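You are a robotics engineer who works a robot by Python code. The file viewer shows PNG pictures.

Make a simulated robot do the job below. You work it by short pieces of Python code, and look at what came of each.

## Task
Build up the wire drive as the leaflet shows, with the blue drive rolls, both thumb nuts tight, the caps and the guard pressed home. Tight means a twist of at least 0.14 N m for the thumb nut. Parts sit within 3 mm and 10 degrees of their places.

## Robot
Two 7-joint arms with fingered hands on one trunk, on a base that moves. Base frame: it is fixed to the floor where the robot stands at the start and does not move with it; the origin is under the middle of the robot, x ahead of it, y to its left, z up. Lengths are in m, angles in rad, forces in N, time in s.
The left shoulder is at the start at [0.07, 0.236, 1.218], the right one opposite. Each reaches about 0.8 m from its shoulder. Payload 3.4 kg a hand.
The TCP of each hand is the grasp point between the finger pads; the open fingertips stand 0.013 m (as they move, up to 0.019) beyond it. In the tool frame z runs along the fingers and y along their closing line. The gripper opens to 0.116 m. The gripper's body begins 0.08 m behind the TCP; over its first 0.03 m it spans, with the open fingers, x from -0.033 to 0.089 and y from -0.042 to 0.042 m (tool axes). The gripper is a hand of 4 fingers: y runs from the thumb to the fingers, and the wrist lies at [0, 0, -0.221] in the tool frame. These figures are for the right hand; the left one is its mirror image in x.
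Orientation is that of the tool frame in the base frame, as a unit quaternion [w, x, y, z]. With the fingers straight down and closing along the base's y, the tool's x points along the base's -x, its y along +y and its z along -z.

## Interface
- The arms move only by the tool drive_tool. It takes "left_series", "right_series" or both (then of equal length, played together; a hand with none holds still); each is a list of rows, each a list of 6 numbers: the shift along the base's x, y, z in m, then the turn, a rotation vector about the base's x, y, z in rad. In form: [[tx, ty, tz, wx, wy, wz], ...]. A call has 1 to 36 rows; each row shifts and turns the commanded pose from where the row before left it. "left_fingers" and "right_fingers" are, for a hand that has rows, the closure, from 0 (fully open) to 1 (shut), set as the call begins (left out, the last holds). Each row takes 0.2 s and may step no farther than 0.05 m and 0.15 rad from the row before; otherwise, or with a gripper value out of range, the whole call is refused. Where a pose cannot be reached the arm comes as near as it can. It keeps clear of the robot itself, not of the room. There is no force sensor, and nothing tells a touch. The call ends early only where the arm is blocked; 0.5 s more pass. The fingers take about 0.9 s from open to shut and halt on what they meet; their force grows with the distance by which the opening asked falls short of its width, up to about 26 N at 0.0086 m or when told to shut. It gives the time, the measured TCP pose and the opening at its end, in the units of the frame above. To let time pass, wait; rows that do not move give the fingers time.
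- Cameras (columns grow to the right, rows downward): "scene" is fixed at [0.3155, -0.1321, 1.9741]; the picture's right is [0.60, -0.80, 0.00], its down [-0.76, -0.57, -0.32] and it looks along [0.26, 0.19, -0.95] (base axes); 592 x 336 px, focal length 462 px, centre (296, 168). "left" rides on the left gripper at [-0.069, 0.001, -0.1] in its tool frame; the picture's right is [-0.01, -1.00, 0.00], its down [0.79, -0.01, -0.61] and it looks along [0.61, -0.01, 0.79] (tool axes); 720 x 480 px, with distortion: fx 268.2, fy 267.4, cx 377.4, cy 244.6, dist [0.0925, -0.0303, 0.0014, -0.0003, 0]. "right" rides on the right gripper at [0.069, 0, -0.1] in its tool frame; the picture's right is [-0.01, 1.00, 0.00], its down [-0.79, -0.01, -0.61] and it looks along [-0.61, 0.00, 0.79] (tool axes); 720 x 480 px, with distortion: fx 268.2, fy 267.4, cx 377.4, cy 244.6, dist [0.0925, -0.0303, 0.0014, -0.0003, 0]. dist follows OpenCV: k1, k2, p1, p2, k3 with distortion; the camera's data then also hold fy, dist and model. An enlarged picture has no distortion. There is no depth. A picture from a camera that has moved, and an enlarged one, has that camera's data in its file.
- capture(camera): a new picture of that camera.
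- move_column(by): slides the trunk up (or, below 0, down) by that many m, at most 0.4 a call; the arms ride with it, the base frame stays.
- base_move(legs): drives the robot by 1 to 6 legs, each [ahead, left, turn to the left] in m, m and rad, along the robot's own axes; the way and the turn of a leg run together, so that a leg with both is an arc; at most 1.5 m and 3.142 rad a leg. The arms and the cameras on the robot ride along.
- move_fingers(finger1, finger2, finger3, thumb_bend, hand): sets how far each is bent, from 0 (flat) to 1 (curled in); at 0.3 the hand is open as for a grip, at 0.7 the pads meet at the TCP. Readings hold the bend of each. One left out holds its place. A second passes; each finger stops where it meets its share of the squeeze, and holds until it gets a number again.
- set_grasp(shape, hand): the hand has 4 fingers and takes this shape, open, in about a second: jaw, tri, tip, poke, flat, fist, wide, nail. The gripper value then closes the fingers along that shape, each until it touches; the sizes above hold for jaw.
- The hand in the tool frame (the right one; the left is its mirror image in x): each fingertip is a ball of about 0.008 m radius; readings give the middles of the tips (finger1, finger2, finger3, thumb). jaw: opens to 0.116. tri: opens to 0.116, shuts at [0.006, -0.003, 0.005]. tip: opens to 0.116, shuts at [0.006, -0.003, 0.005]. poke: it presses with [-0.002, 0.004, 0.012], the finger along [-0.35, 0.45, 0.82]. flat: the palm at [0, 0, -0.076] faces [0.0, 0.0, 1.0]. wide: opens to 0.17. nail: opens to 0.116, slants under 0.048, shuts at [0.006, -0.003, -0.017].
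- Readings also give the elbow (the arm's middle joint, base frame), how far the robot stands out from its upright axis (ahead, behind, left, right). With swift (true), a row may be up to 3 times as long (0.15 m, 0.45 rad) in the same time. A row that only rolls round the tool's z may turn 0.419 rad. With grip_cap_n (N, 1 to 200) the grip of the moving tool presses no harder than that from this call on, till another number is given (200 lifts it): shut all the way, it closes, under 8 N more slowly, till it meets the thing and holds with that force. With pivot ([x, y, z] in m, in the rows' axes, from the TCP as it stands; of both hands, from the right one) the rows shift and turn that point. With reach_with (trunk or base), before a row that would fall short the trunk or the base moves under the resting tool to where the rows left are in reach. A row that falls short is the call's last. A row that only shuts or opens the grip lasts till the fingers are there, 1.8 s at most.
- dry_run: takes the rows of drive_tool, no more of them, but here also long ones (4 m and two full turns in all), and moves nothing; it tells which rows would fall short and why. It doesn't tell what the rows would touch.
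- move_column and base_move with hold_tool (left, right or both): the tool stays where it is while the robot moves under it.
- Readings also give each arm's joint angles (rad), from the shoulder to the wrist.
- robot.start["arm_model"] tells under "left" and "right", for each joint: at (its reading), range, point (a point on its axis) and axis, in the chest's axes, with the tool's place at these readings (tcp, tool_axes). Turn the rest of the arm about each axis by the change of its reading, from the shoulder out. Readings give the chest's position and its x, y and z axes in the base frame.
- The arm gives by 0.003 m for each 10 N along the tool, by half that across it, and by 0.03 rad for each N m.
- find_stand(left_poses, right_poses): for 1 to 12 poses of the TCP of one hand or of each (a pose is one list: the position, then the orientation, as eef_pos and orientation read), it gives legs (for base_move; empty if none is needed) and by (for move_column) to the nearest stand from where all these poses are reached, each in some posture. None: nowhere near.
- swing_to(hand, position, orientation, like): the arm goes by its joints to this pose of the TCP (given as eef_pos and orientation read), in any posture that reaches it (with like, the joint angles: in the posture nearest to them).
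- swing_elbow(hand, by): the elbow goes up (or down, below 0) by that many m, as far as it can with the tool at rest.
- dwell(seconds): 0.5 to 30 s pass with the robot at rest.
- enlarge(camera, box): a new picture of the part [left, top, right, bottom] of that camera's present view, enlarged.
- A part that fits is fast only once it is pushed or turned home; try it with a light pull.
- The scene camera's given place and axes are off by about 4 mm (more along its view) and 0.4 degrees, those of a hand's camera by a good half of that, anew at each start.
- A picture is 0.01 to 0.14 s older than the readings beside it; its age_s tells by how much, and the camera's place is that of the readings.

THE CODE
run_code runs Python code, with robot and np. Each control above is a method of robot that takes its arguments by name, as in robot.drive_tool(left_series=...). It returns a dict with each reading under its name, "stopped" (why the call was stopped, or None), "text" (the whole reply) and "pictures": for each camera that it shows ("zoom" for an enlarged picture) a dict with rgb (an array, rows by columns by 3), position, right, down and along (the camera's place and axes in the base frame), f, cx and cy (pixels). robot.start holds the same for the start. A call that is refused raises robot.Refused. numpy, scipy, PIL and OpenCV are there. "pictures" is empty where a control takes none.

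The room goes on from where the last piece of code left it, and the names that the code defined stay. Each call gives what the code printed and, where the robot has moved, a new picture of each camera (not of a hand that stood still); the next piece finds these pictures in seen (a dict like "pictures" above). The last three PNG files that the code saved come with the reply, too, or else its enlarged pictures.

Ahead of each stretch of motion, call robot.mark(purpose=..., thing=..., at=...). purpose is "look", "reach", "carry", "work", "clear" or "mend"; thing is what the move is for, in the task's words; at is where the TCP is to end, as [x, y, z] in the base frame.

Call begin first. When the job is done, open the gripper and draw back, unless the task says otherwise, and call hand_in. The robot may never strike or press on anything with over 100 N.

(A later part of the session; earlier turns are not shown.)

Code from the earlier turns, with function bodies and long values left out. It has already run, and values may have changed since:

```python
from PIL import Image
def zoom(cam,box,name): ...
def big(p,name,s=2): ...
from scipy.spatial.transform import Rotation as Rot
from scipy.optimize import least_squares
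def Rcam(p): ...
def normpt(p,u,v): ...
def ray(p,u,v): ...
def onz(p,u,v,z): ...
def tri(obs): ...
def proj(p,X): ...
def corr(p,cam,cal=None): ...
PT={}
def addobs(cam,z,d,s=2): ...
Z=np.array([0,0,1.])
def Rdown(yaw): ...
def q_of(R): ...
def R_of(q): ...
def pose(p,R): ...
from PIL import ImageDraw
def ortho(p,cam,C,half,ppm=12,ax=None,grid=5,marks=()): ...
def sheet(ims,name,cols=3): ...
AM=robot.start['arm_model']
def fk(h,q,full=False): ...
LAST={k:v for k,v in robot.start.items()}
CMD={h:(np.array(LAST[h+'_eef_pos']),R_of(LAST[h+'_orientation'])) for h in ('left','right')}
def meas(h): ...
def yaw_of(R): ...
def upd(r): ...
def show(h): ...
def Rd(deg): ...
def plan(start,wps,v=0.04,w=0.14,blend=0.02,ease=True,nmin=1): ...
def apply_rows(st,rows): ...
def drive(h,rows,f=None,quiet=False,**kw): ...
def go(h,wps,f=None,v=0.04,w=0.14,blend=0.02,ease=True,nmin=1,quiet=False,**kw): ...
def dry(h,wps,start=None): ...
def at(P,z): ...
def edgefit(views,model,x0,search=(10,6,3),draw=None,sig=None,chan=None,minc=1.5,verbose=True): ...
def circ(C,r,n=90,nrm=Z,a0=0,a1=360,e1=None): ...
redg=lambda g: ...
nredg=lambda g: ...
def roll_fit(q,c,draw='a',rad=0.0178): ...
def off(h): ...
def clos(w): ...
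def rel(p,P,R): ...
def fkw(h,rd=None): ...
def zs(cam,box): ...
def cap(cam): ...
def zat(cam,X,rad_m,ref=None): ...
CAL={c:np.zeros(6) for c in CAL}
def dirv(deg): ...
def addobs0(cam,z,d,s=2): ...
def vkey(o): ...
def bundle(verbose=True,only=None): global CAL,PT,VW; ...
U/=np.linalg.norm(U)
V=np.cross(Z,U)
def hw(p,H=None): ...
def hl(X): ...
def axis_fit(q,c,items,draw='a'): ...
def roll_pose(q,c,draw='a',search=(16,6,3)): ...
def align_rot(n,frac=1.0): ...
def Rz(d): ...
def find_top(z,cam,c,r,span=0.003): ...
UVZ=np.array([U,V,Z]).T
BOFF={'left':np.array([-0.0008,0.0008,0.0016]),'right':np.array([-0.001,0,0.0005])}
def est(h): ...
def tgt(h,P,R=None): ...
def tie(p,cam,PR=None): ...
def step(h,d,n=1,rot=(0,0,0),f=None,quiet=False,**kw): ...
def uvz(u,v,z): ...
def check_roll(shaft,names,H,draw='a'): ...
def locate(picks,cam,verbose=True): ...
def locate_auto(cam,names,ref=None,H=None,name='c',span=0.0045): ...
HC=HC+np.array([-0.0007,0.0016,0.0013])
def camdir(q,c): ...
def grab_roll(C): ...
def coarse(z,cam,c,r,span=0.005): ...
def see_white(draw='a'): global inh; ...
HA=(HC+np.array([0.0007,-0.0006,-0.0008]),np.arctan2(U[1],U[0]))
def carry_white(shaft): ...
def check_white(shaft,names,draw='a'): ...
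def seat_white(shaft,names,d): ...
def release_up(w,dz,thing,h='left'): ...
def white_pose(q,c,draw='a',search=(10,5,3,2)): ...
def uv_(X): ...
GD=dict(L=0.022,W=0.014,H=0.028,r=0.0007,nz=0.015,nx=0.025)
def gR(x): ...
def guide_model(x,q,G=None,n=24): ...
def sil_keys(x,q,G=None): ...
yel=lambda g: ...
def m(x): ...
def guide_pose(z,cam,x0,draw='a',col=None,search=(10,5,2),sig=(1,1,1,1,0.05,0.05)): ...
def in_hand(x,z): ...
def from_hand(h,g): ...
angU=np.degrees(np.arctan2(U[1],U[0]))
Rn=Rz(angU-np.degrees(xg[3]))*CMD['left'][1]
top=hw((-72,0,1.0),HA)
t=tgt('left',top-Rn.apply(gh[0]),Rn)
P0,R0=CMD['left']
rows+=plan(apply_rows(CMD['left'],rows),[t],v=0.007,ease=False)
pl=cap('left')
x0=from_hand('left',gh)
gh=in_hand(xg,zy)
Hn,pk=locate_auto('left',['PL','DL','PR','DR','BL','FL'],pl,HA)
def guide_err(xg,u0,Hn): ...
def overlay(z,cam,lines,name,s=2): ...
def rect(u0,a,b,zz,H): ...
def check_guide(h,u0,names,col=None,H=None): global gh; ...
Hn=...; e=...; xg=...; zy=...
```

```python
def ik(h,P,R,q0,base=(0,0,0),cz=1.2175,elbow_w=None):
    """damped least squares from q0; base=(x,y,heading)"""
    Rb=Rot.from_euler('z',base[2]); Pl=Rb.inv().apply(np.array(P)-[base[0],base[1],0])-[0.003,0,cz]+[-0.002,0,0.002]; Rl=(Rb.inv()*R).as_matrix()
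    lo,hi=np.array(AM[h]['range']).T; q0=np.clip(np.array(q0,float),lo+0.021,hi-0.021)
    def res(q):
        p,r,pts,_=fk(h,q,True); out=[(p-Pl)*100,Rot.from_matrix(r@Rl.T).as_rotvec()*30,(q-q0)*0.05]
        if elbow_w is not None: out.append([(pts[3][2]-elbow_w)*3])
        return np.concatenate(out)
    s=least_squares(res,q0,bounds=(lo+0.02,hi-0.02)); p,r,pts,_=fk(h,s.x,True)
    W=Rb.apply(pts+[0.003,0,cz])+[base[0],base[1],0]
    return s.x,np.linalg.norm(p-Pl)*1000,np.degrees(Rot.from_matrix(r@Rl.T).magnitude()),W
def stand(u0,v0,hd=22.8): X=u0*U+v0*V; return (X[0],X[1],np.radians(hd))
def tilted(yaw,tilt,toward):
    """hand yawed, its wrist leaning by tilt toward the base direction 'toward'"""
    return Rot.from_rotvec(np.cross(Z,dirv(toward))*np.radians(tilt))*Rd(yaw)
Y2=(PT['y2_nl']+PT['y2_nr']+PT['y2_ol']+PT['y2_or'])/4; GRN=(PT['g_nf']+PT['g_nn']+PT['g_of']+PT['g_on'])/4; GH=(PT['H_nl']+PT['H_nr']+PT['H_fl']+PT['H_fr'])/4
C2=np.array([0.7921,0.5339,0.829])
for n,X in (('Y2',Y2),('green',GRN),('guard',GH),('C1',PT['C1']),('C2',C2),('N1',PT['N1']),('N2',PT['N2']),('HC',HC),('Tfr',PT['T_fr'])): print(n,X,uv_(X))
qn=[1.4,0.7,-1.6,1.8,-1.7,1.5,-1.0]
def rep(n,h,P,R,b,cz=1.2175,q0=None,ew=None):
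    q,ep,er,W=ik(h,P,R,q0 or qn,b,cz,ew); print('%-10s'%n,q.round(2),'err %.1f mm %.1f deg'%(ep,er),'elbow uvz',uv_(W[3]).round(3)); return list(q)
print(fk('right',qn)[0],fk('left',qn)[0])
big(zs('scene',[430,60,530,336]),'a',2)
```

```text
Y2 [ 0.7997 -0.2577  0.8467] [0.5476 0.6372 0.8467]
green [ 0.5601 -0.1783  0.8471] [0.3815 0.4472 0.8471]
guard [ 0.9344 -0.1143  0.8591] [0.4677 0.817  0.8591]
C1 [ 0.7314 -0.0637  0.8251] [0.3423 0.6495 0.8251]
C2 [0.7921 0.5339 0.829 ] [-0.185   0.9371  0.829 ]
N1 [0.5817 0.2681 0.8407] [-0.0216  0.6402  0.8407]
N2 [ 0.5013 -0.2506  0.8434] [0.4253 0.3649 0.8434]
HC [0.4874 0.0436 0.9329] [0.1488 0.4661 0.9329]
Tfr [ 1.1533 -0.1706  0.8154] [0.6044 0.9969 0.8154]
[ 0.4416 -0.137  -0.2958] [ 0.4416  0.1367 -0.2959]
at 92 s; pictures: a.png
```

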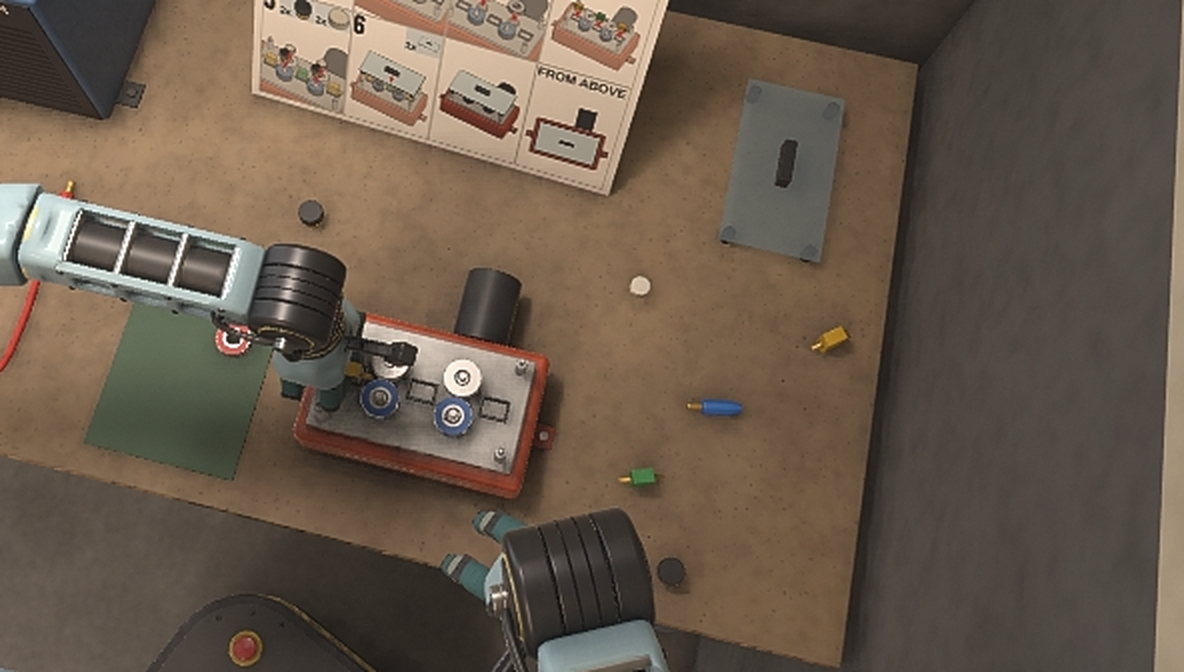

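```python
def TCPfor(h,X,R,pair=1,zt=0.004):
    s=(1 if h=='right' else -1)*pair
    return np.array(X)-R.apply([0.019*s,0,zt])
qr=list(LAST['right_joint angles'])
b0=(0,0,0)
print('now: green')
R=Rd(131.4); q=rep('g pick','right',TCPfor('right',GRN-[0,0,.008],R),R,b0,q0=[0.9,1.2,-1.2,1.9,-1.5,1.3,0])
R=Rd(112.8); q=rep('g place','right',TCPfor('right',hw((0,0,-18)),R),R,b0,q0=q)
for b,nm in ((stand(0.03,0.12),'A'),(stand(0.03,0.18),'A2'),(stand(0.03,0.24),'B'),(stand(0.0,0.2,10),'C')):
    print('stand',nm,np.round(b,3))
    for yaw in (329,314):
        R=tilted(yaw,25,yaw-180); q=rep('Y2 %d'%yaw,'right',TCPfor('right',Y2-[0,0,.008],R),R,b,q0=[1.3,0.9,-1.6,1.5,-1.7,1.3,-2.7])
    R=tilted(292.8,25,112.8); q=rep('Y2 place','right',TCPfor('right',hw((72,0,-18)),R),R,b,q0=q)
    R=tilted(149,40,149); q=rep('Y2 alt','right',TCPfor('right',Y2-[0,0,.008],R,-1),R,b,q0=[1.3,0.9,-1.6,1.5,-1.7,1.3,0])
    R=Rd(200); rep('C1','right',TCPfor('right',PT['C1'],R),R,b)
    R=Rd(200); rep('N2','right',TCPfor('right',PT['N2'],R),R,b)
    R=Rd(200); rep('DR','right',TCPfor('right',hw((36,-19,0)),R),R,b)
    R=Rd(0); rep('N1','left',TCPfor('left',PT['N1'],R),R,b)
    R=Rd(0); rep('DL','left',TCPfor('left',hw((-36,-19,0)),R),R,b)
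    for tl in (0,20,35):
        R=tilted(200,tl,200); rep('guard %d'%tl,'right',GH-[0,0,0.005],R,b)
    for tl in (20,35,50):
        R=tilted(22.8,tl,202.8); rep('C2 %d'%tl,'left',TCPfor('left',C2,R,-1),R,b)
```

```text
now: green
g pick     [ 1.17  0.5  -1.42  1.23 -1.89  1.41  0.01] err 0.0 mm 0.0 deg elbow uvz [0.434 0.148 1.123]
g place    [ 1.26 -0.01 -1.4   1.19 -1.92  1.61  0.76] err 0.0 mm 0.0 deg elbow uvz [0.319 0.226 1.141]
stand A [0.122 0.019 0.398]
Y2 329     [ 1.83  1.05 -2.55  1.47 -2.01  0.78 -2.98] err 14.9 mm 4.8 deg elbow uvz [0.495 0.342 1.234]
Y2 314     [ 1.81  0.95 -2.55  1.32 -1.74  0.86 -2.98] err 2.1 mm 0.6 deg elbow uvz [0.48  0.362 1.236]
Y2 place   [ 2.05  0.5  -2.36  2.2  -1.53  1.34 -1.62] err 0.0 mm 0.0 deg elbow uvz [0.38  0.42  1.316]
Y2 alt     [ 1.22  1.22 -1.73  1.56 -2.5   1.04  0.16] err 0.0 mm 0.0 deg elbow uvz [0.514 0.301 1.172]
C1         [ 1.24  0.91 -1.62  1.42 -1.73  1.24 -0.98] err 0.0 mm 0.0 deg elbow uvz [0.465 0.37  1.156]
N2         [ 1.17  1.96 -1.87  2.39 -2.    1.02 -0.99] err 0.0 mm 0.0 deg elbow uvz [0.529 0.114 1.241]
DR         [ 1.35  1.   -1.59  2.43 -1.8   1.53 -0.09] err 0.0 mm 0.0 deg elbow uvz [0.48  0.358 1.18 ]
N1         [ 1.28  0.33 -1.64  1.33 -1.8   1.35 -0.93] err 0.0 mm 0.0 deg elbow uvz [-0.268  0.446  1.141]
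DL         [ 1.37  0.07 -1.6   1.84 -1.77  1.58 -0.2 ] err 0.0 mm 0.0 deg elbow uvz [-0.198  0.459  1.163]
guard 0    [ 1.33  0.41 -1.55  0.2  -1.55  1.2  -1.73] err 61.9 mm 8.1 deg elbow uvz [0.348 0.445 1.157]
guard 20   [ 1.27  0.44 -1.42  0.2  -1.57  0.94 -1.8 ] err 17.8 mm 2.0 deg elbow uvz [0.356 0.44  1.146]
guard 35   [ 1.18  0.69 -1.45  0.65 -1.65  0.64 -1.57] err 0.0 mm 0.0 deg elbow uvz [0.419 0.402 1.134]
C2 20      [ 1.3   0.08 -1.59  0.2  -1.66  0.78 -1.4 ] err 98.0 mm 9.7 deg elbow uvz [-0.198  0.454  1.143]
C2 35      [ 1.24  0.07 -1.45  0.2  -1.88  0.57 -1.35] err 69.0 mm 5.1 deg elbow uvz [-0.198  0.451  1.132]
C2 50      [ 1.19  0.07 -1.64  0.2  -1.9   0.3  -1.15] err 45.8 mm 1.8 deg elbow uvz [-0.197  0.445  1.115]
stand A2 [0.178 0.042 0.398]
Y2 329     [ 1.9   1.27 -2.55  1.68 -2.16  0.88 -2.98] err 12.0 mm 3.5 deg elbow uvz [0.522 0.35  1.227]
Y2 314     [ 1.5   1.31 -2.01  1.59 -2.1   1.09 -2.98] err 0.0 mm 0.0 deg elbow uvz [0.524 0.344 1.2  ]
Y2 place   [ 1.56  0.77 -1.92  2.4  -1.8   1.78 -1.48] err 0.0 mm 0.0 deg elbow uvz [0.438 0.464 1.205]
Y2 alt     [ 1.16  1.41 -1.74  1.8  -2.6   1.07  0.24] err 0.0 mm 0.0 deg elbow uvz [0.531 0.314 1.185]
C1         [ 1.23  1.09 -1.67  1.72 -1.79  1.21 -0.84] err 0.0 mm 0.0 deg elbow uvz [0.496 0.392 1.166]
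N2         [ 1.26  2.21 -2.07  2.49 -2.1   0.99 -1.12] err 3.2 mm 0.4 deg elbow uvz [0.501 0.11  1.247]
DR         [ 2.36  0.45 -2.55  2.49 -1.39  0.73  0.06] err 24.2 mm 3.3 deg elbow uvz [0.37  0.445 1.382]
N1         [ 1.26  0.45 -1.67  1.63 -1.86  1.37 -0.74] err 0.0 mm 0.0 deg elbow uvz [-0.298  0.496  1.138]
DL         [ 1.33  0.03 -1.62  1.99 -1.81  1.62 -0.01] err 0.0 mm 0.0 deg elbow uvz [-0.186  0.516  1.152]
guard 0    [ 1.31  0.44 -1.5   0.2  -1.59  1.28 -1.77] err 24.3 mm 3.3 deg elbow uvz [0.356 0.502 1.154]
guard 20   [ 1.23  0.81 -1.5   0.84 -1.66  0.94 -1.47] err 0.0 mm 0.0 deg elbow uvz [0.445 0.448 1.151]
guard 35   [ 1.18  1.01 -1.57  1.17 -1.87  0.6  -1.2 ] err 0.0 mm 0.0 deg elbow uvz [0.482 0.407 1.153]
C2 20      [ 1.29  0.07 -1.57  0.2  -1.67  0.85 -1.41] err 52.2 mm 5.5 deg elbow uvz [-0.197  0.514  1.141]
C2 35      [ 1.24  0.07 -1.63  0.2  -1.69  0.61 -1.35] err 19.7 mm 1.6 deg elbow uvz [-0.197  0.51   1.128]
C2 50      [ 1.18  0.24 -1.66  0.52 -2.27  0.39 -0.74] err 0.0 mm 0.0 deg elbow uvz [-0.242  0.502  1.113]
stand B [0.233 0.065 0.398]
Y2 329     [ 1.93  1.5  -2.55  1.88 -2.34  0.98 -2.98] err 17.0 mm 3.8 deg elbow uvz [0.538 0.351 1.208]
Y2 314     [ 1.2   1.52 -1.71  1.83 -2.22  1.12 -2.94] err 0.0 mm 0.0 deg elbow uvz [0.538 0.347 1.199]
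Y2 place   [ 2.46 -0.13 -2.55  2.49 -1.15  0.7  -1.4 ] err 15.0 mm 2.1 deg elbow uvz [0.214 0.496 1.413]
Y2 alt     [ 1.12  1.58 -1.78  2.   -2.7   1.06  0.33] err 0.0 mm 0.0 deg elbow uvz [0.54  0.329 1.202]
C1         [ 1.22  1.26 -1.71  1.97 -1.87  1.18 -0.74] err 0.0 mm 0.0 deg elbow uvz [0.518 0.413 1.176]
N2         [ 1.42  2.55 -2.27  2.49 -2.13  1.03 -1.47] err 16.1 mm 1.8 deg elbow uvz [0.438 0.095 1.231]
DR         [ 2.48  0.01 -2.55  2.49 -1.04  0.44  0.01] err 56.8 mm 7.9 deg elbow uvz [0.254 0.495 1.42 ]
N1         [ 1.23  0.52 -1.69  1.88 -1.94  1.4  -0.56] err 0.0 mm 0.0 deg elbow uvz [-0.318  0.546  1.131]
DL         [ 1.28 -0.05 -1.64  2.1  -1.85  1.67  0.18] err 0.0 mm 0.0 deg elbow uvz [-0.163  0.57   1.138]
guard 0    [ 1.28  0.73 -1.52  0.7  -1.6   1.31 -1.56] err 0.0 mm 0.0 deg elbow uvz [0.428 0.523 1.156]
guard 20   [ 1.23  1.08 -1.58  1.28 -1.75  0.9  -1.26] err 0.0 mm 0.0 deg elbow uvz [0.495 0.454 1.167]
guard 35   [ 1.17  1.23 -1.63  1.5  -2.05  0.58 -0.97] err 0.0 mm 0.0 deg elbow uvz [0.514 0.419 1.17 ]
C2 20      [ 1.28  0.07 -1.61  0.2  -1.63  0.92 -1.41] err 8.2 mm 0.9 deg elbow uvz [-0.196  0.573  1.138]
C2 35      [ 1.24  0.43 -1.63  0.88 -2.11  0.72 -0.84] err 0.0 mm 0.0 deg elbow uvz [-0.293  0.556  1.131]
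C2 50      [ 1.06  0.55 -1.47  1.13 -2.73  0.64 -0.42] err 0.0 mm 0.0 deg elbow uvz [-0.326  0.527  1.099]
stand C [0.184 0.078 0.175]
Y2 329     [ 1.82  0.9  -2.55  1.53 -2.04  0.75 -2.98] err 14.3 mm 4.7 deg elbow uvz [0.485 0.349 1.241]
Y2 314     [ 1.82  0.81 -2.55  1.39 -1.77  0.83 -2.98] err 1.7 mm 0.5 deg elbow uvz [0.473 0.369 1.244]
Y2 place   [ 2.05  0.37 -2.3   2.32 -1.58  1.31 -1.58] err 0.0 mm 0.0 deg elbow uvz [0.375 0.434 1.323]
Y2 alt     [ 1.23  1.12 -1.74  1.62 -2.55  1.04  0.1 ] err 0.0 mm 0.0 deg elbow uvz [0.504 0.295 1.166]
C1         [ 1.25  0.82 -1.65  1.54 -1.79  1.26 -0.98] err 0.0 mm 0.0 deg elbow uvz [0.465 0.368 1.151]
N2         [ 1.16  1.9  -1.85  2.4  -2.01  1.04 -1.15] err 0.0 mm 0.0 deg elbow uvz [0.493 0.097 1.236]
DR         [ 1.99  0.7  -2.19  2.49 -1.63  1.12 -0.05] err 8.4 mm 1.2 deg elbow uvz [0.448 0.386 1.293]
N1         [ 1.23  0.71 -1.67  1.9  -1.92  1.36 -0.51] err 0.0 mm 0.0 deg elbow uvz [-0.32   0.562  1.14 ]
DL         [ 1.31  0.12 -1.6   2.08 -1.83  1.64  0.22] err 0.0 mm 0.0 deg elbow uvz [-0.159  0.58   1.146]
guard 0    [ 1.33  0.23 -1.5   0.2  -1.65  1.23 -1.78] err 49.9 mm 6.6 deg elbow uvz [0.339 0.467 1.156]
guard 20   [ 1.28  0.27 -1.41  0.2  -1.6   0.97 -1.86] err 5.8 mm 0.7 deg elbow uvz [0.348 0.461 1.145]
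guard 35   [ 1.19  0.64 -1.5   0.85 -1.74  0.65 -1.5 ] err 0.0 mm 0.0 deg elbow uvz [0.431 0.4   1.134]
C2 20      [ 1.27  0.27 -1.54  0.2  -1.65  0.93 -1.39] err 1.0 mm 0.1 deg elbow uvz [-0.201  0.583  1.138]
C2 35      [ 1.22  0.67 -1.6   0.97 -2.13  0.73 -0.74] err 0.0 mm 0.0 deg elbow uvz [-0.309  0.565  1.137]
C2 50      [ 1.02  0.77 -1.44  1.2  -2.75  0.66 -0.31] err 0.0 mm 0.0 deg elbow uvz [-0.34   0.54   1.109]
at 92 s; pictures: none, as the robot has not moved
```

```python
release_up(0.028,0.05,'yellow wire guide')
P0,R0=CMD['left']
go('left',[(np.array([0.44,0.15,1.04]),Rd(-40))],quiet=True)
robot.mark(purpose='reach',thing='green wire guide',at=[0.56,-0.178,0.845])
before={h:meas(h) for h in ('left','right')}; pose0=LAST['robot x, y, heading']
r=upd(robot.base_move(legs=[[0.083,-0.003,0.402]])); print(r['text'])
```

```text
time: 98.4
left_eef_pos: [0.4253, 0.3254, 1.0392]
left_orientation: [0.0, 0.144, 0.99, 0.002]
left_width: 0.0283
left_shape: tri
left_bend: [0.6, 0.61, 0.61, 0.6]
left_fingertips: [[-0.0184, 0.0216, 0.0043], [0.0192, 0.0215, 0.0031], [0.0192, -0.0222, 0.0037], [-0.0194, -0.0216, 0.0041]]
left_joint angles: [1.588, 0.791, -1.443, 1.923, -1.515, 1.698, -1.129]
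left_elbow: [0.1803, 0.5027, 1.225]
right_eef_pos: [0.4943, 0.0192, 1.1493]
right_orientation: [-0.002, -0.201, 0.98, 0.0]
right_width: 0.1157
right_shape: jaw
right_bend: [0.3, 0.3, 0.3, 0.3]
right_fingertips: [[0.0186, 0.0669, 0.0043], [-0.0189, 0.0661, 0.0049], [-0.0191, -0.0661, 0.0044], [0.018, -0.0658, 0.0051]]
right_joint angles: [-0.33, 2.559, 0.698, 2.033, -0.682, 1.293, 2.426]
right_elbow: [0.3834, -0.2594, 1.4331]
trunk travel left (down, up): [-0.722, 0.218]
robot x, y, heading: [0.0856, 0.0127, 0.406]
stands out: [0.519, 0.263, 0.476, 0.445]
chest position: [0.0858, 0.0157, 1.2143]
chest axes: [[0.919, 0.3943, -0.0033], [-0.3943, 0.919, -0.0003], [0.0029, 0.0016, 1.0]]
at 98 s; pictures: scene, right, left
```

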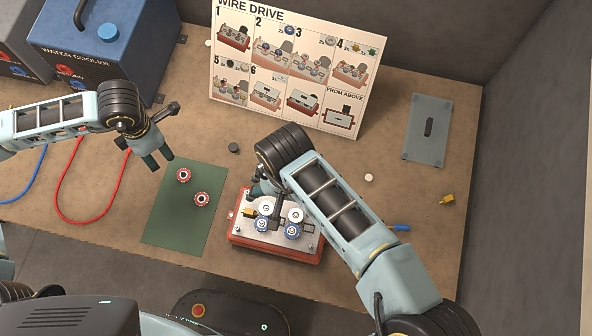

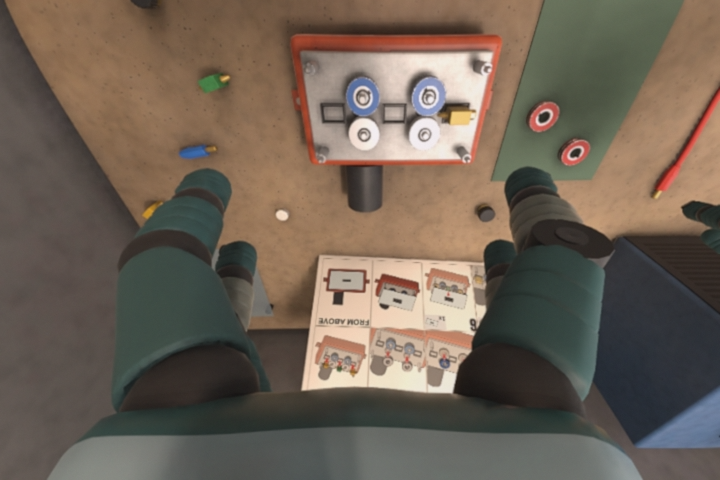

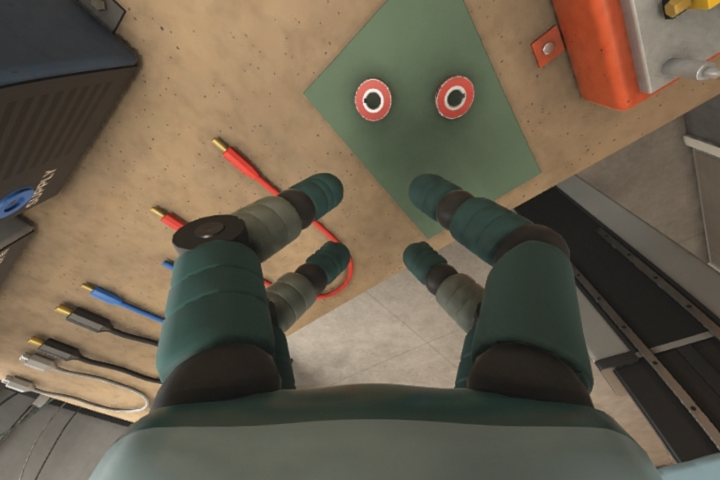

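```python
ERRS={'left':[], 'right':[]}
def rebase():
    for h in ('left','right'):
        CMD[h]=meas(h); BOFF[h]=np.zeros(3); ERRS[h]=[np.zeros(3)]
def learn(h):
    ERRS[h].append(meas(h)[0]-CMD[h][0]); BOFF[h]=np.mean(ERRS[h],0)
rebase()
pr=cap('right')
Hn,pk=locate_auto('right',['PL','DL','PR','DR','BL','FL','BR','FR'],pr,None,span=0.007)
zR6=zs('right',[280,190,720,460]); big(zR6,'a',2)
zS6=zs('scene',[100,0,400,150]); big(zS6,'b',2)
```

```text
locate: dC [ 1.06 -2.25 -0.13] dang -0.04 tilt [0.     0.0009] res [0.07 0.12 0.06 0.11 0.04 0.04 0.04 0.03]
at 98 s; pictures: c.png, a.png, b.png
```

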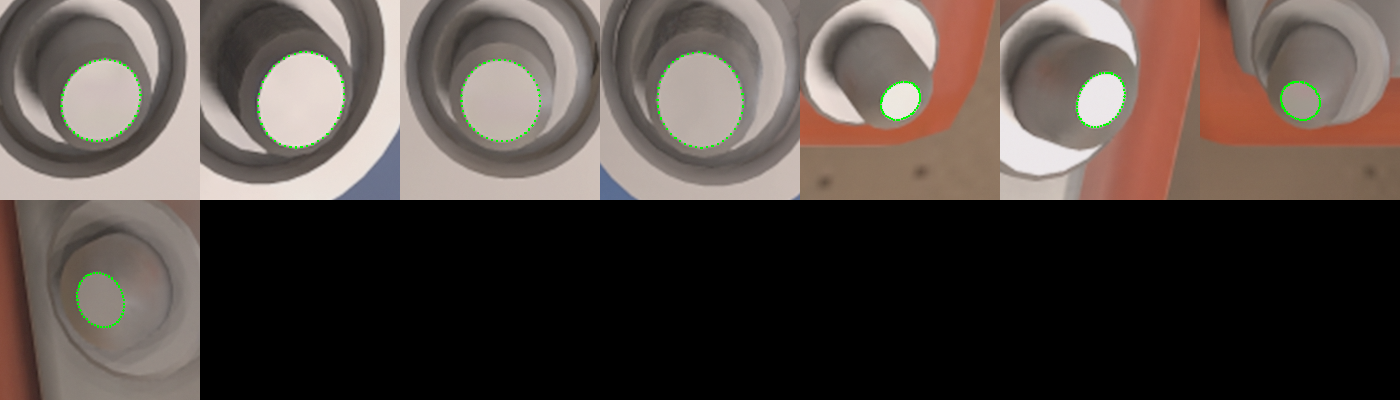

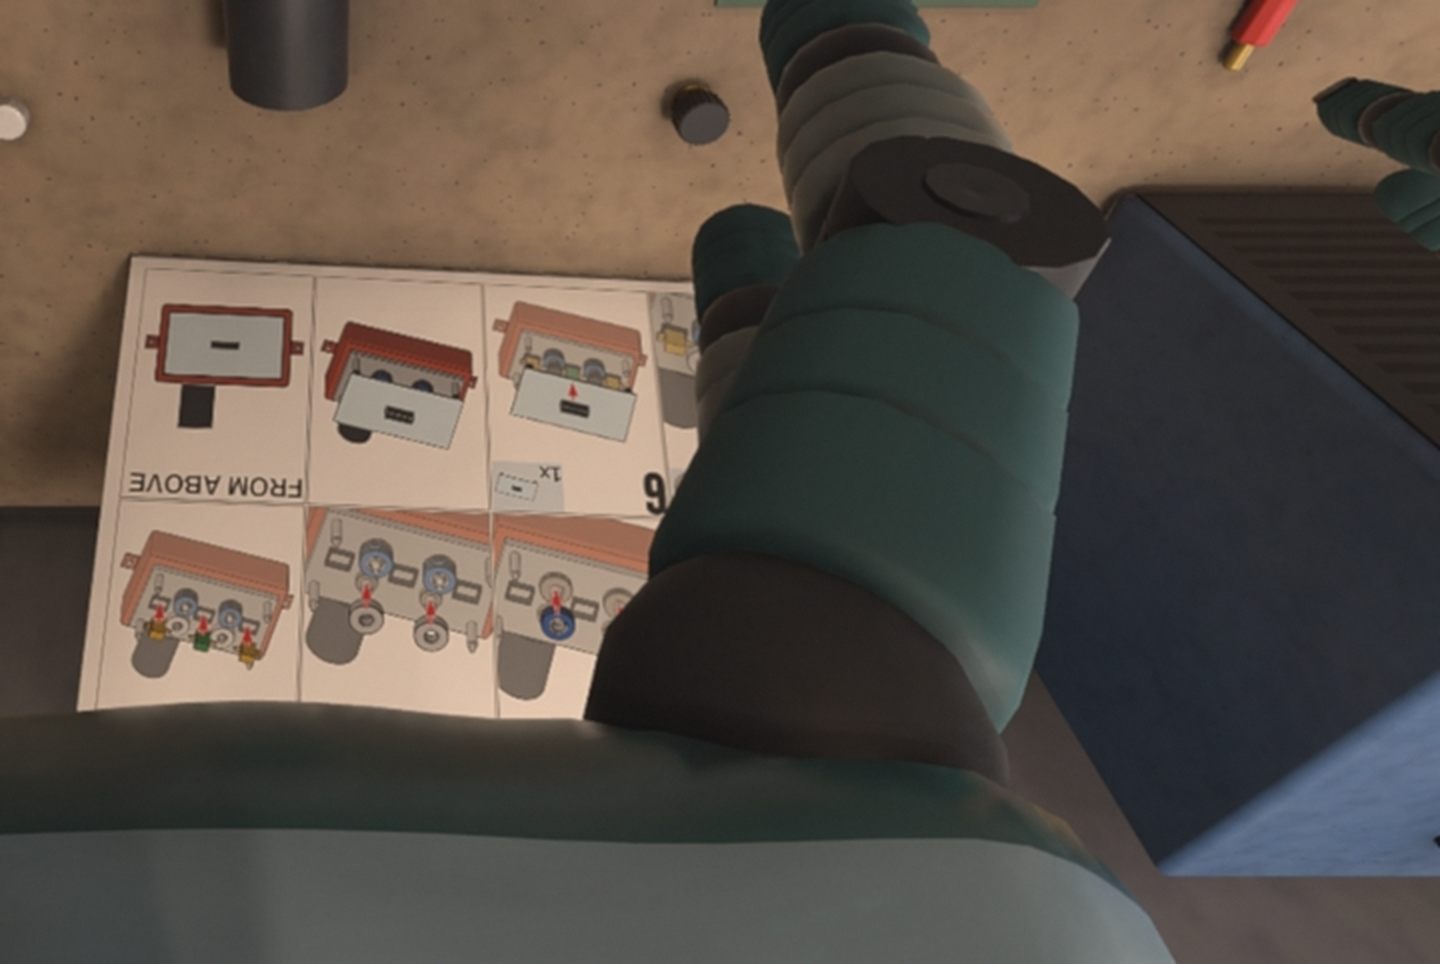

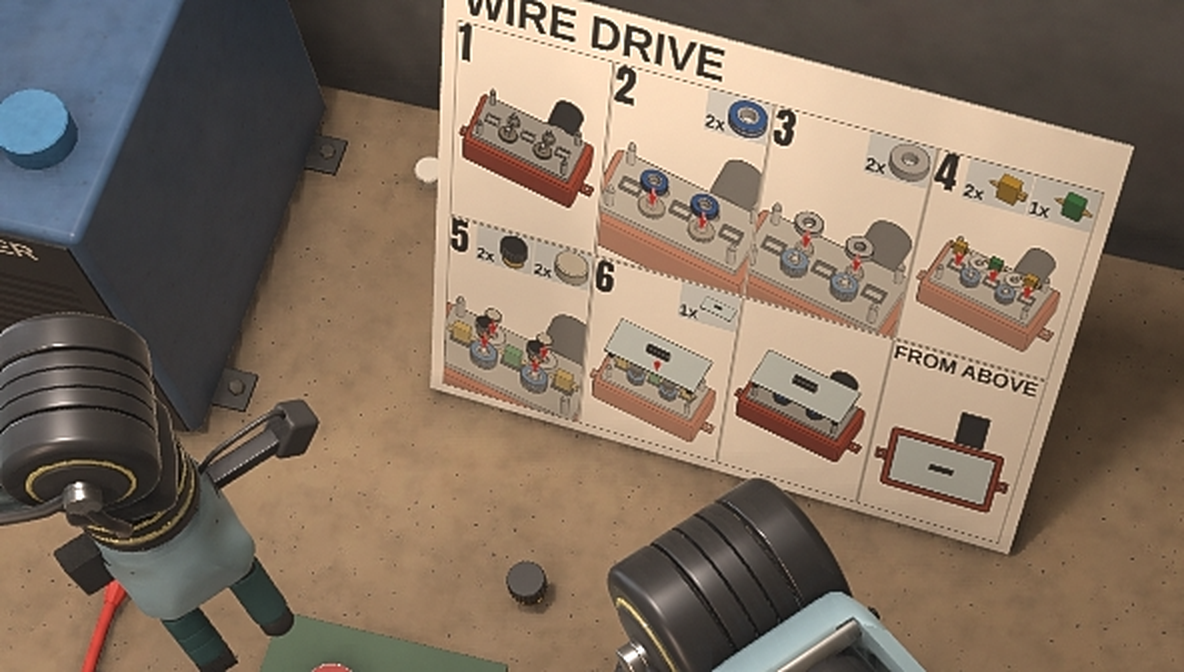

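```python
qa,qb_=corr(zR6,'right'),corr(zS6,'scene')
LP=[]
for a,b in (((132,257),(1010,552)),((304,505),(897,340)),((492,513),(746,299))):
    X,e_=tri([(qa,a[0]/2,a[1]/2),(qb_,b[0]/2,b[1]/2)]); print(uv_(X),e_); LP.append(X)
nL=np.cross(LP[1]-LP[0],LP[2]-LP[1]); nL/=np.linalg.norm(nL); print('normal',uv_(nL))
def onplane(q,u,v,P,n): o,d=ray(q,u,v); return o+d*((P-o)@n)/(d@n)
for nm,(u,v) in {'TR':(1133,146),'BLc':(430,386),'Ltop(pic edge)':(444,0)}.items(): print(nm,uv_(onplane(qb_,u/2,v/2,LP[0],nL)))
print('cooler top FR',uv_(onplane(qb_,39,121.5,-0.283*U,U)),'top BR',uv_(onplane(qa,580,436,-0.283*U,U)))
Rg_=Rd(131.4); Pg=TCPfor('right',GRN-[0,0,.008],Rg_); Rp=Rd(112.8); Pp=TCPfor('right',hw((0,0,-18)),Rp)
dry('right',[(at(Pg,0.95),Rg_),(Pg,Rg_),(at(Pg,0.99),Rg_),(at(Pp,0.99),Rp),(Pp,Rp)]);
```

```text
[0.2895 0.7469 0.82  ] [0.62, 0.62]
[0.1853 0.8187 0.9435] [0.24, 0.24]
[0.0843 0.8227 0.9459] [0.58, 0.58]
normal [-0.023  -0.8729  0.4873]
TR [0.2966 0.8945 1.0846]
BLc [-0.1291  0.7658  0.8339]
Ltop(pic edge) [-0.119   0.9009  1.0765]
cooler top FR [-0.283   0.7036  1.0528] top BR [-0.283   0.9836  1.0624]
every row is in reach
right fingertips at the last pose, as now bent (base frame): [[0.425, 0.017, 0.914], [0.41, 0.052, 0.914], [0.531, 0.103, 0.914], [0.546, 0.068, 0.914]]
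at 98 s; pictures: scene
```

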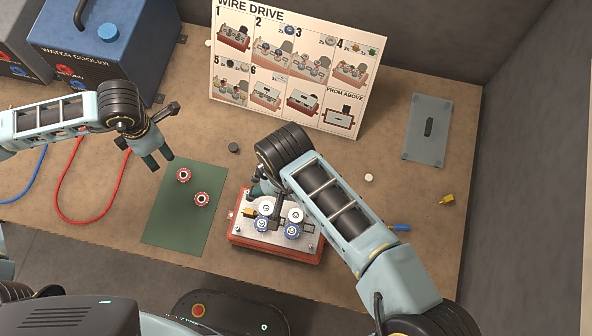

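```python
robot.mark(purpose='reach',thing='green wire guide',at=[float(v) for v in Pg])
go('right',[(at(Pg,0.99)+[-0.01,0.03,0],Rd(122)),(at(Pg,0.93),Rg_),(at(Pg,0.88),Rg_)],blend=0.03); learn('right')
pr=cap('right'); zg=zat('right',GRN-[0,0,0.012],0.036,pr); big(zg,'b',1.5)
grn=lambda g: np.abs(g[...,1]-g[...,0])*2+0.3*np.linalg.norm(g,axis=-1)
zt=zs('right',[100,130,650,330])
P,R=zt['tcp']; q=corr(zt,'right'); nom=np.array([[0.019,0.066,0.005],[-0.019,0.066,0.005],[-0.019,-0.066,0.005],[0.019,-0.066,0.005]])
overlay(zt,'right',[circ(t,0.008,60,t-q['position']) for t in P+R.apply(nom)],'c')
```

```text
t 103.3 right P [ 0.5466 -0.1646  0.8795] yaw 131.5 err mm [-0.9461 -0.5533 -0.5   ] rot deg [0.09 0.21 0.08] w 0.1157 stopped None
   q [-0.74, 1.765, 0.29, 2.155, -1.705, 1.11, 0.394] elbow [0.4009, -0.3982, 1.2403]
   tips [[0.0186, 0.0669, 0.0043], [-0.0189, 0.0661, 0.0049], [-0.0191, -0.0661, 0.0044], [0.018, -0.0658, 0.0051]] bend [0.3, 0.3, 0.3, 0.3]
at 103 s; pictures: scene, right, b.png, c.png
```

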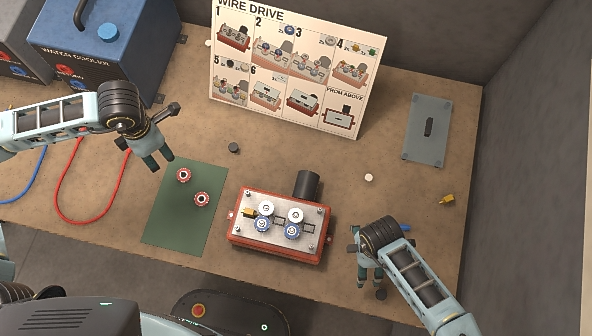

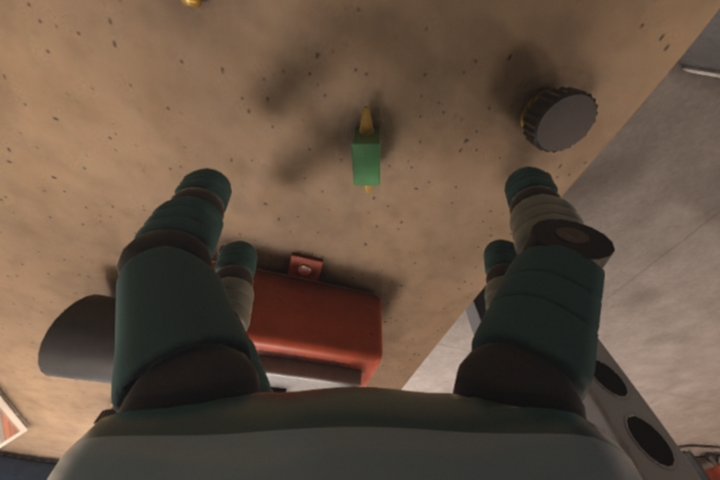

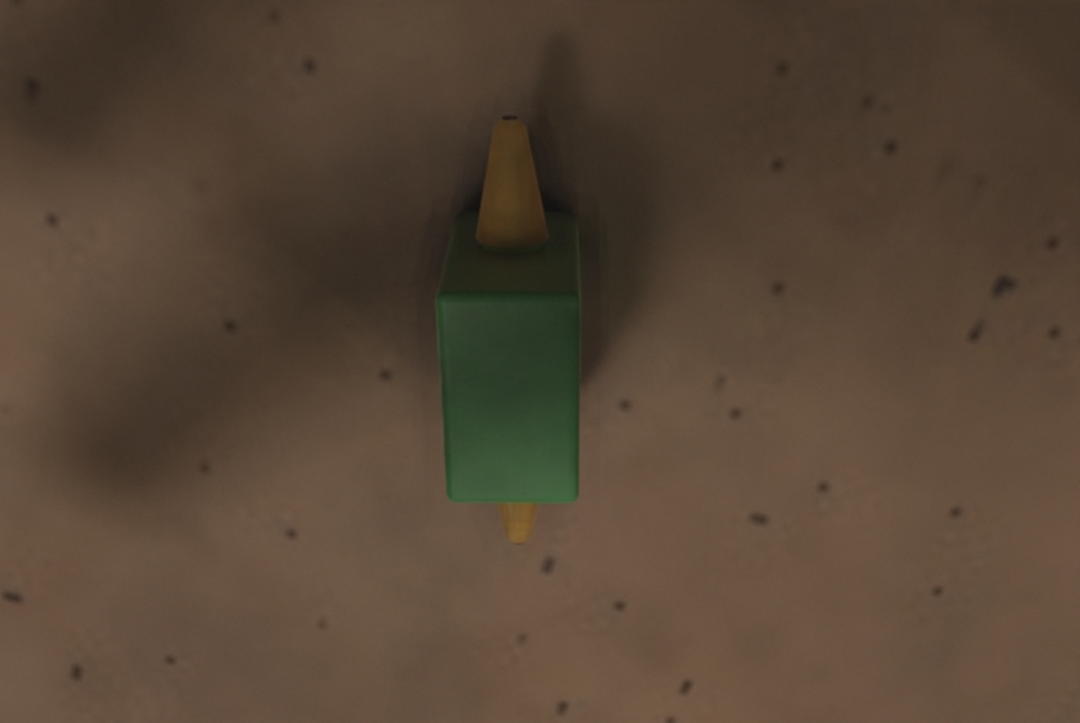

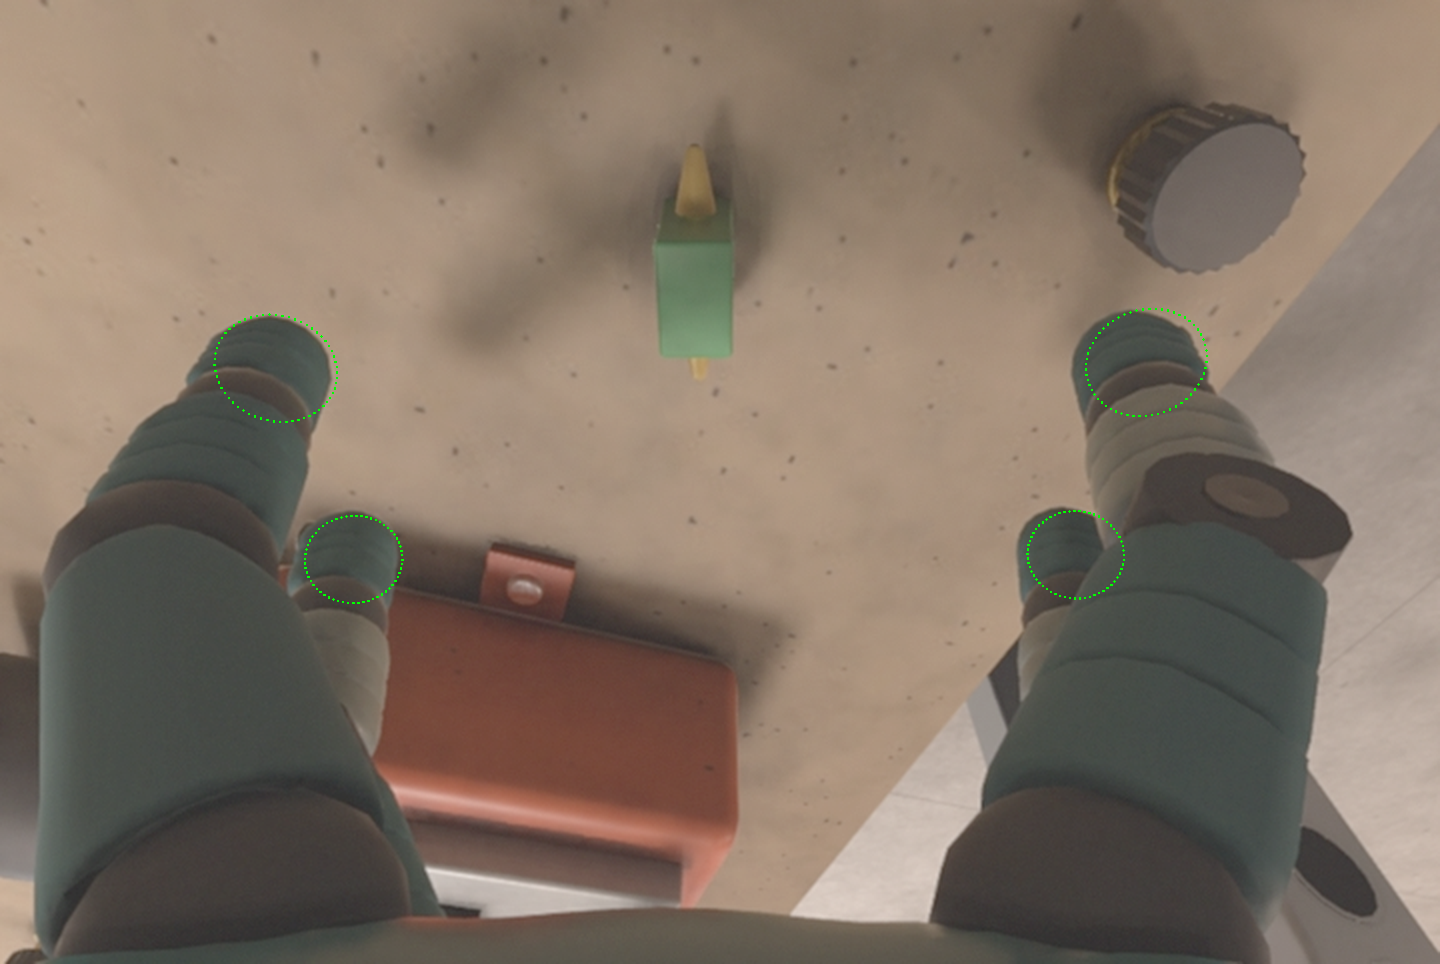

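```python
CAL['right'][0]+=0.0013
q=corr(zg,'right')
x0=np.r_[onz(q,511/1.5,402/1.5,0.8485),np.radians(-48.6),0,0]
xg=guide_pose(zg,'right',x0,col=grn,sig=(1,1,1,1,1e-4,1e-4))
zn=zat('right',PT['N2']-[0,0,0.008],0.022,pr); big(zn,'b',1.5)
qn_=corr(zn,'right'); P,R=zn['tcp']
print('N2 in tool',R.inv().apply(PT['N2']-P)*1000,'green in tool',R.inv().apply(xg[:3]-P)*1000)
sheet([ortho(zn,'right',PT['N2'],20,16,grid=2,marks=(13,))],'c')
```

```text
edgefit n 132 inl 130 med 0.12
guide top [ 0.5605 -0.1765  0.8465] yaw,pitch,roll [-49.33  -0.    -0.  ]
N2 in tool [34.414  91.415  36.3305] green in tool [18.0241 -2.019  33.2121]
at 103 s; pictures: a.png, b.png, c.png
```

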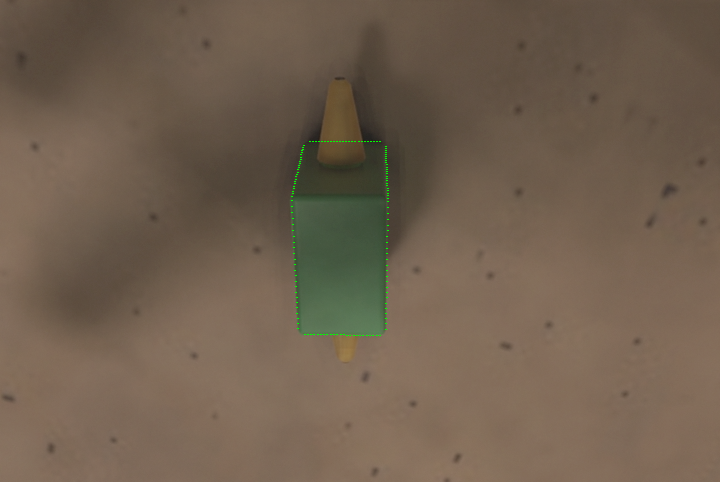

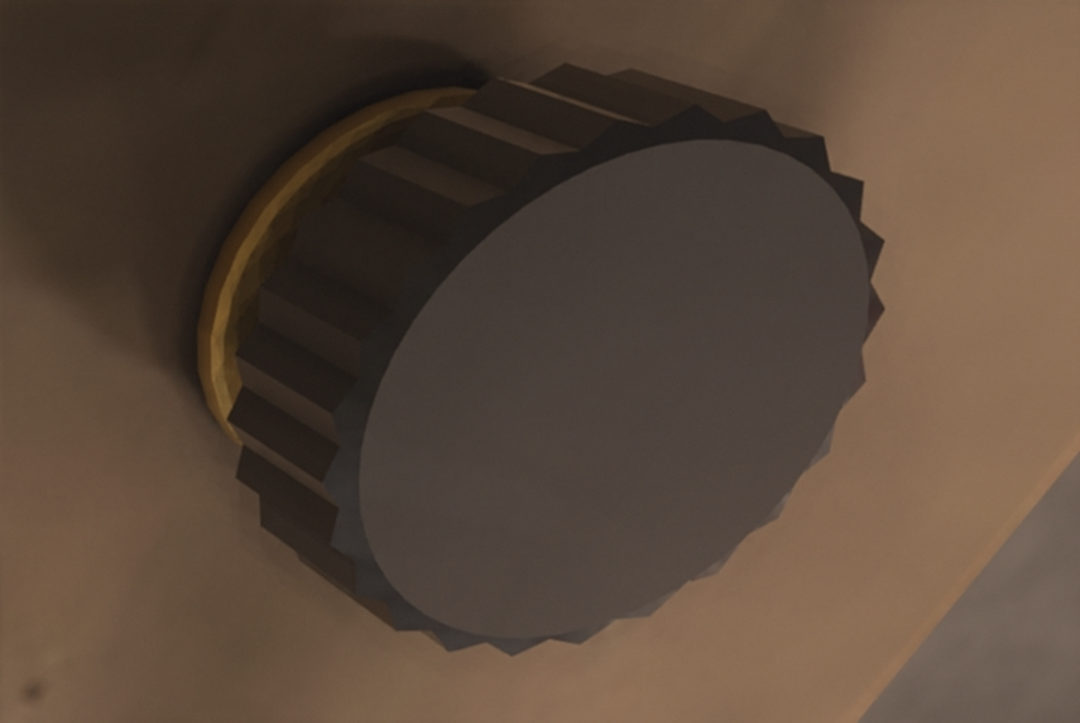

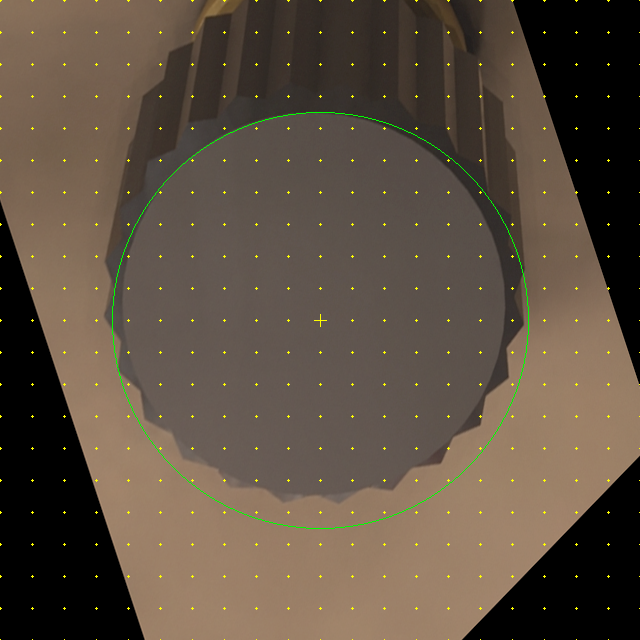

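```python
Rg_=Rd(np.degrees(xg[3])+180)
t=tgt('right',xg[:3]-Rg_.apply([0.019,0.0,-0.0045]),Rg_)
go('right',[t],v=0.01,quiet=True,grip_cap_n=15); learn('right')
r=upd(robot.move_fingers(finger1=0.75,thumb_bend=0.75,hand='right')); show('right')
pr=cap('right'); zg=zat('right',xg[:3]-[0,0,0.012],0.03,pr); big(zg,'b',1.5)
xg=guide_pose(zg,'right',xg,col=grn,search=(25,10,5,2)); gh=in_hand(xg,zg); print(gh[0]*1000)
```

```text
t 106.3 right P [ 0.5483 -0.1629  0.8435] yaw 130.8 err mm [-0.2478 -1.1255  1.2493] rot deg [-0.01  0.26  0.15] w 0.0268 stopped None
   q [-0.929, 1.901, 0.323, 2.084, -1.71, 0.927, 0.454] elbow [0.4255, -0.373, 1.2519]
   tips [[0.0196, 0.035, 0.0106], [-0.0189, 0.0661, 0.0049], [-0.0191, -0.0661, 0.0044], [0.0185, -0.0057, 0.0041]] bend [0.5, 0.3, 0.3, 0.71]
edgefit n 57 inl 52 med 0.34
guide top [ 0.5628 -0.1762  0.8477] yaw,pitch,roll [-46.     3.78  -9.45]
[20.0843 -2.1303 -5.2976]
at 107 s; pictures: scene, right, b.png, a.png
```

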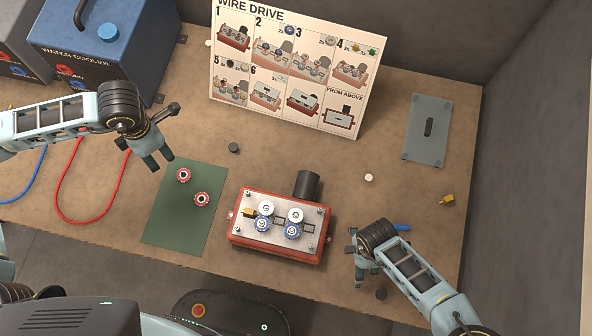

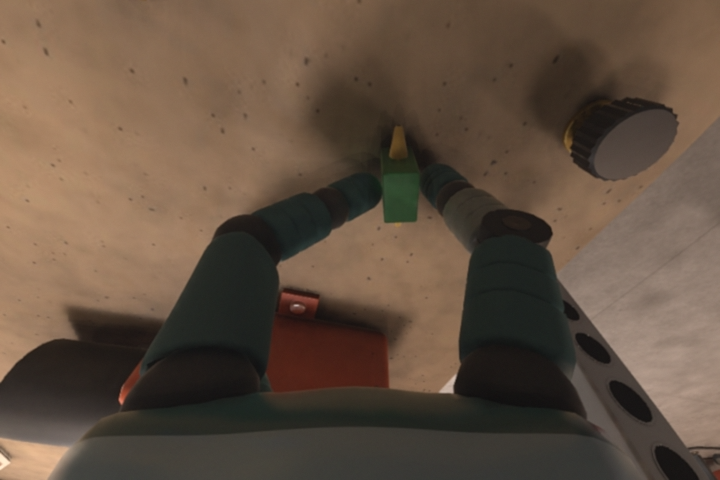

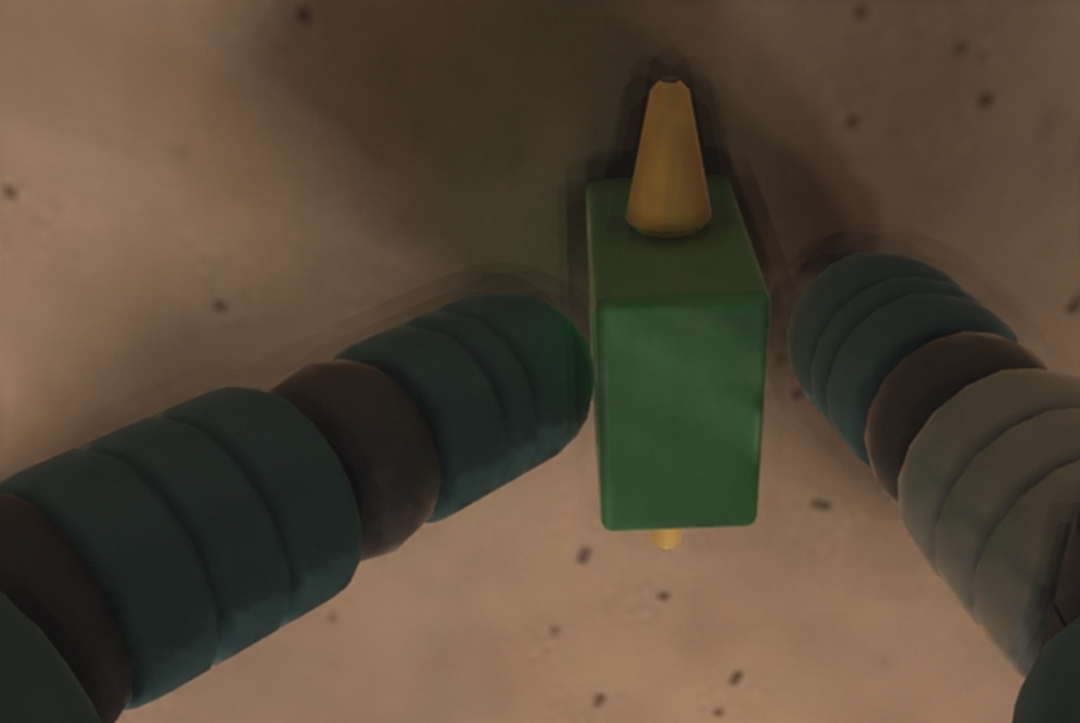

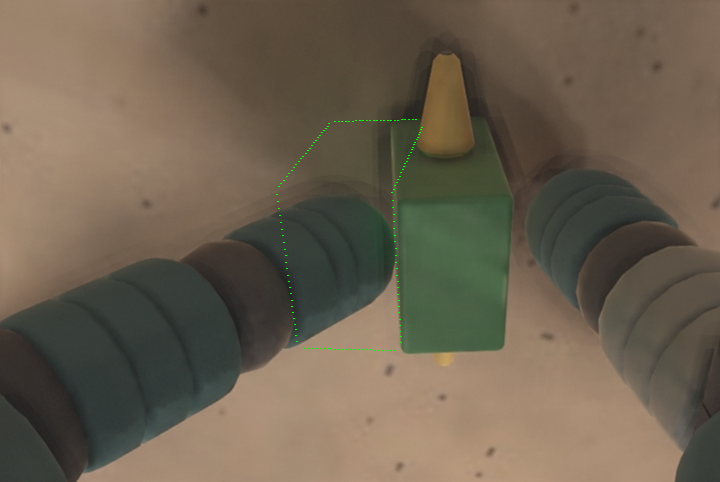

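```python
r=upd(robot.dwell(seconds=0.5)); show('right')
pr=cap('right'); zg=zat('right',est('right')[0]+est('right')[1].apply([0.019,0.008,0.008]),0.03,pr); big(zg,'b',1.5)
```

```text
t 107.0 right P [ 0.5482 -0.163   0.8436] yaw 130.8 err mm [-0.3478 -1.2255  1.3493] rot deg [-0.11  0.3   0.15] w 0.0123 stopped None
   q [-0.929, 1.901, 0.323, 2.084, -1.71, 0.927, 0.454] elbow [0.4255, -0.373, 1.2519]
   tips [[0.0196, 0.0223, 0.0101], [-0.0189, 0.0661, 0.0049], [-0.0191, -0.0661, 0.0044], [0.0191, -0.0038, 0.002]] bend [0.58, 0.3, 0.3, 0.74]
at 107 s; pictures: scene, right, b.png
```

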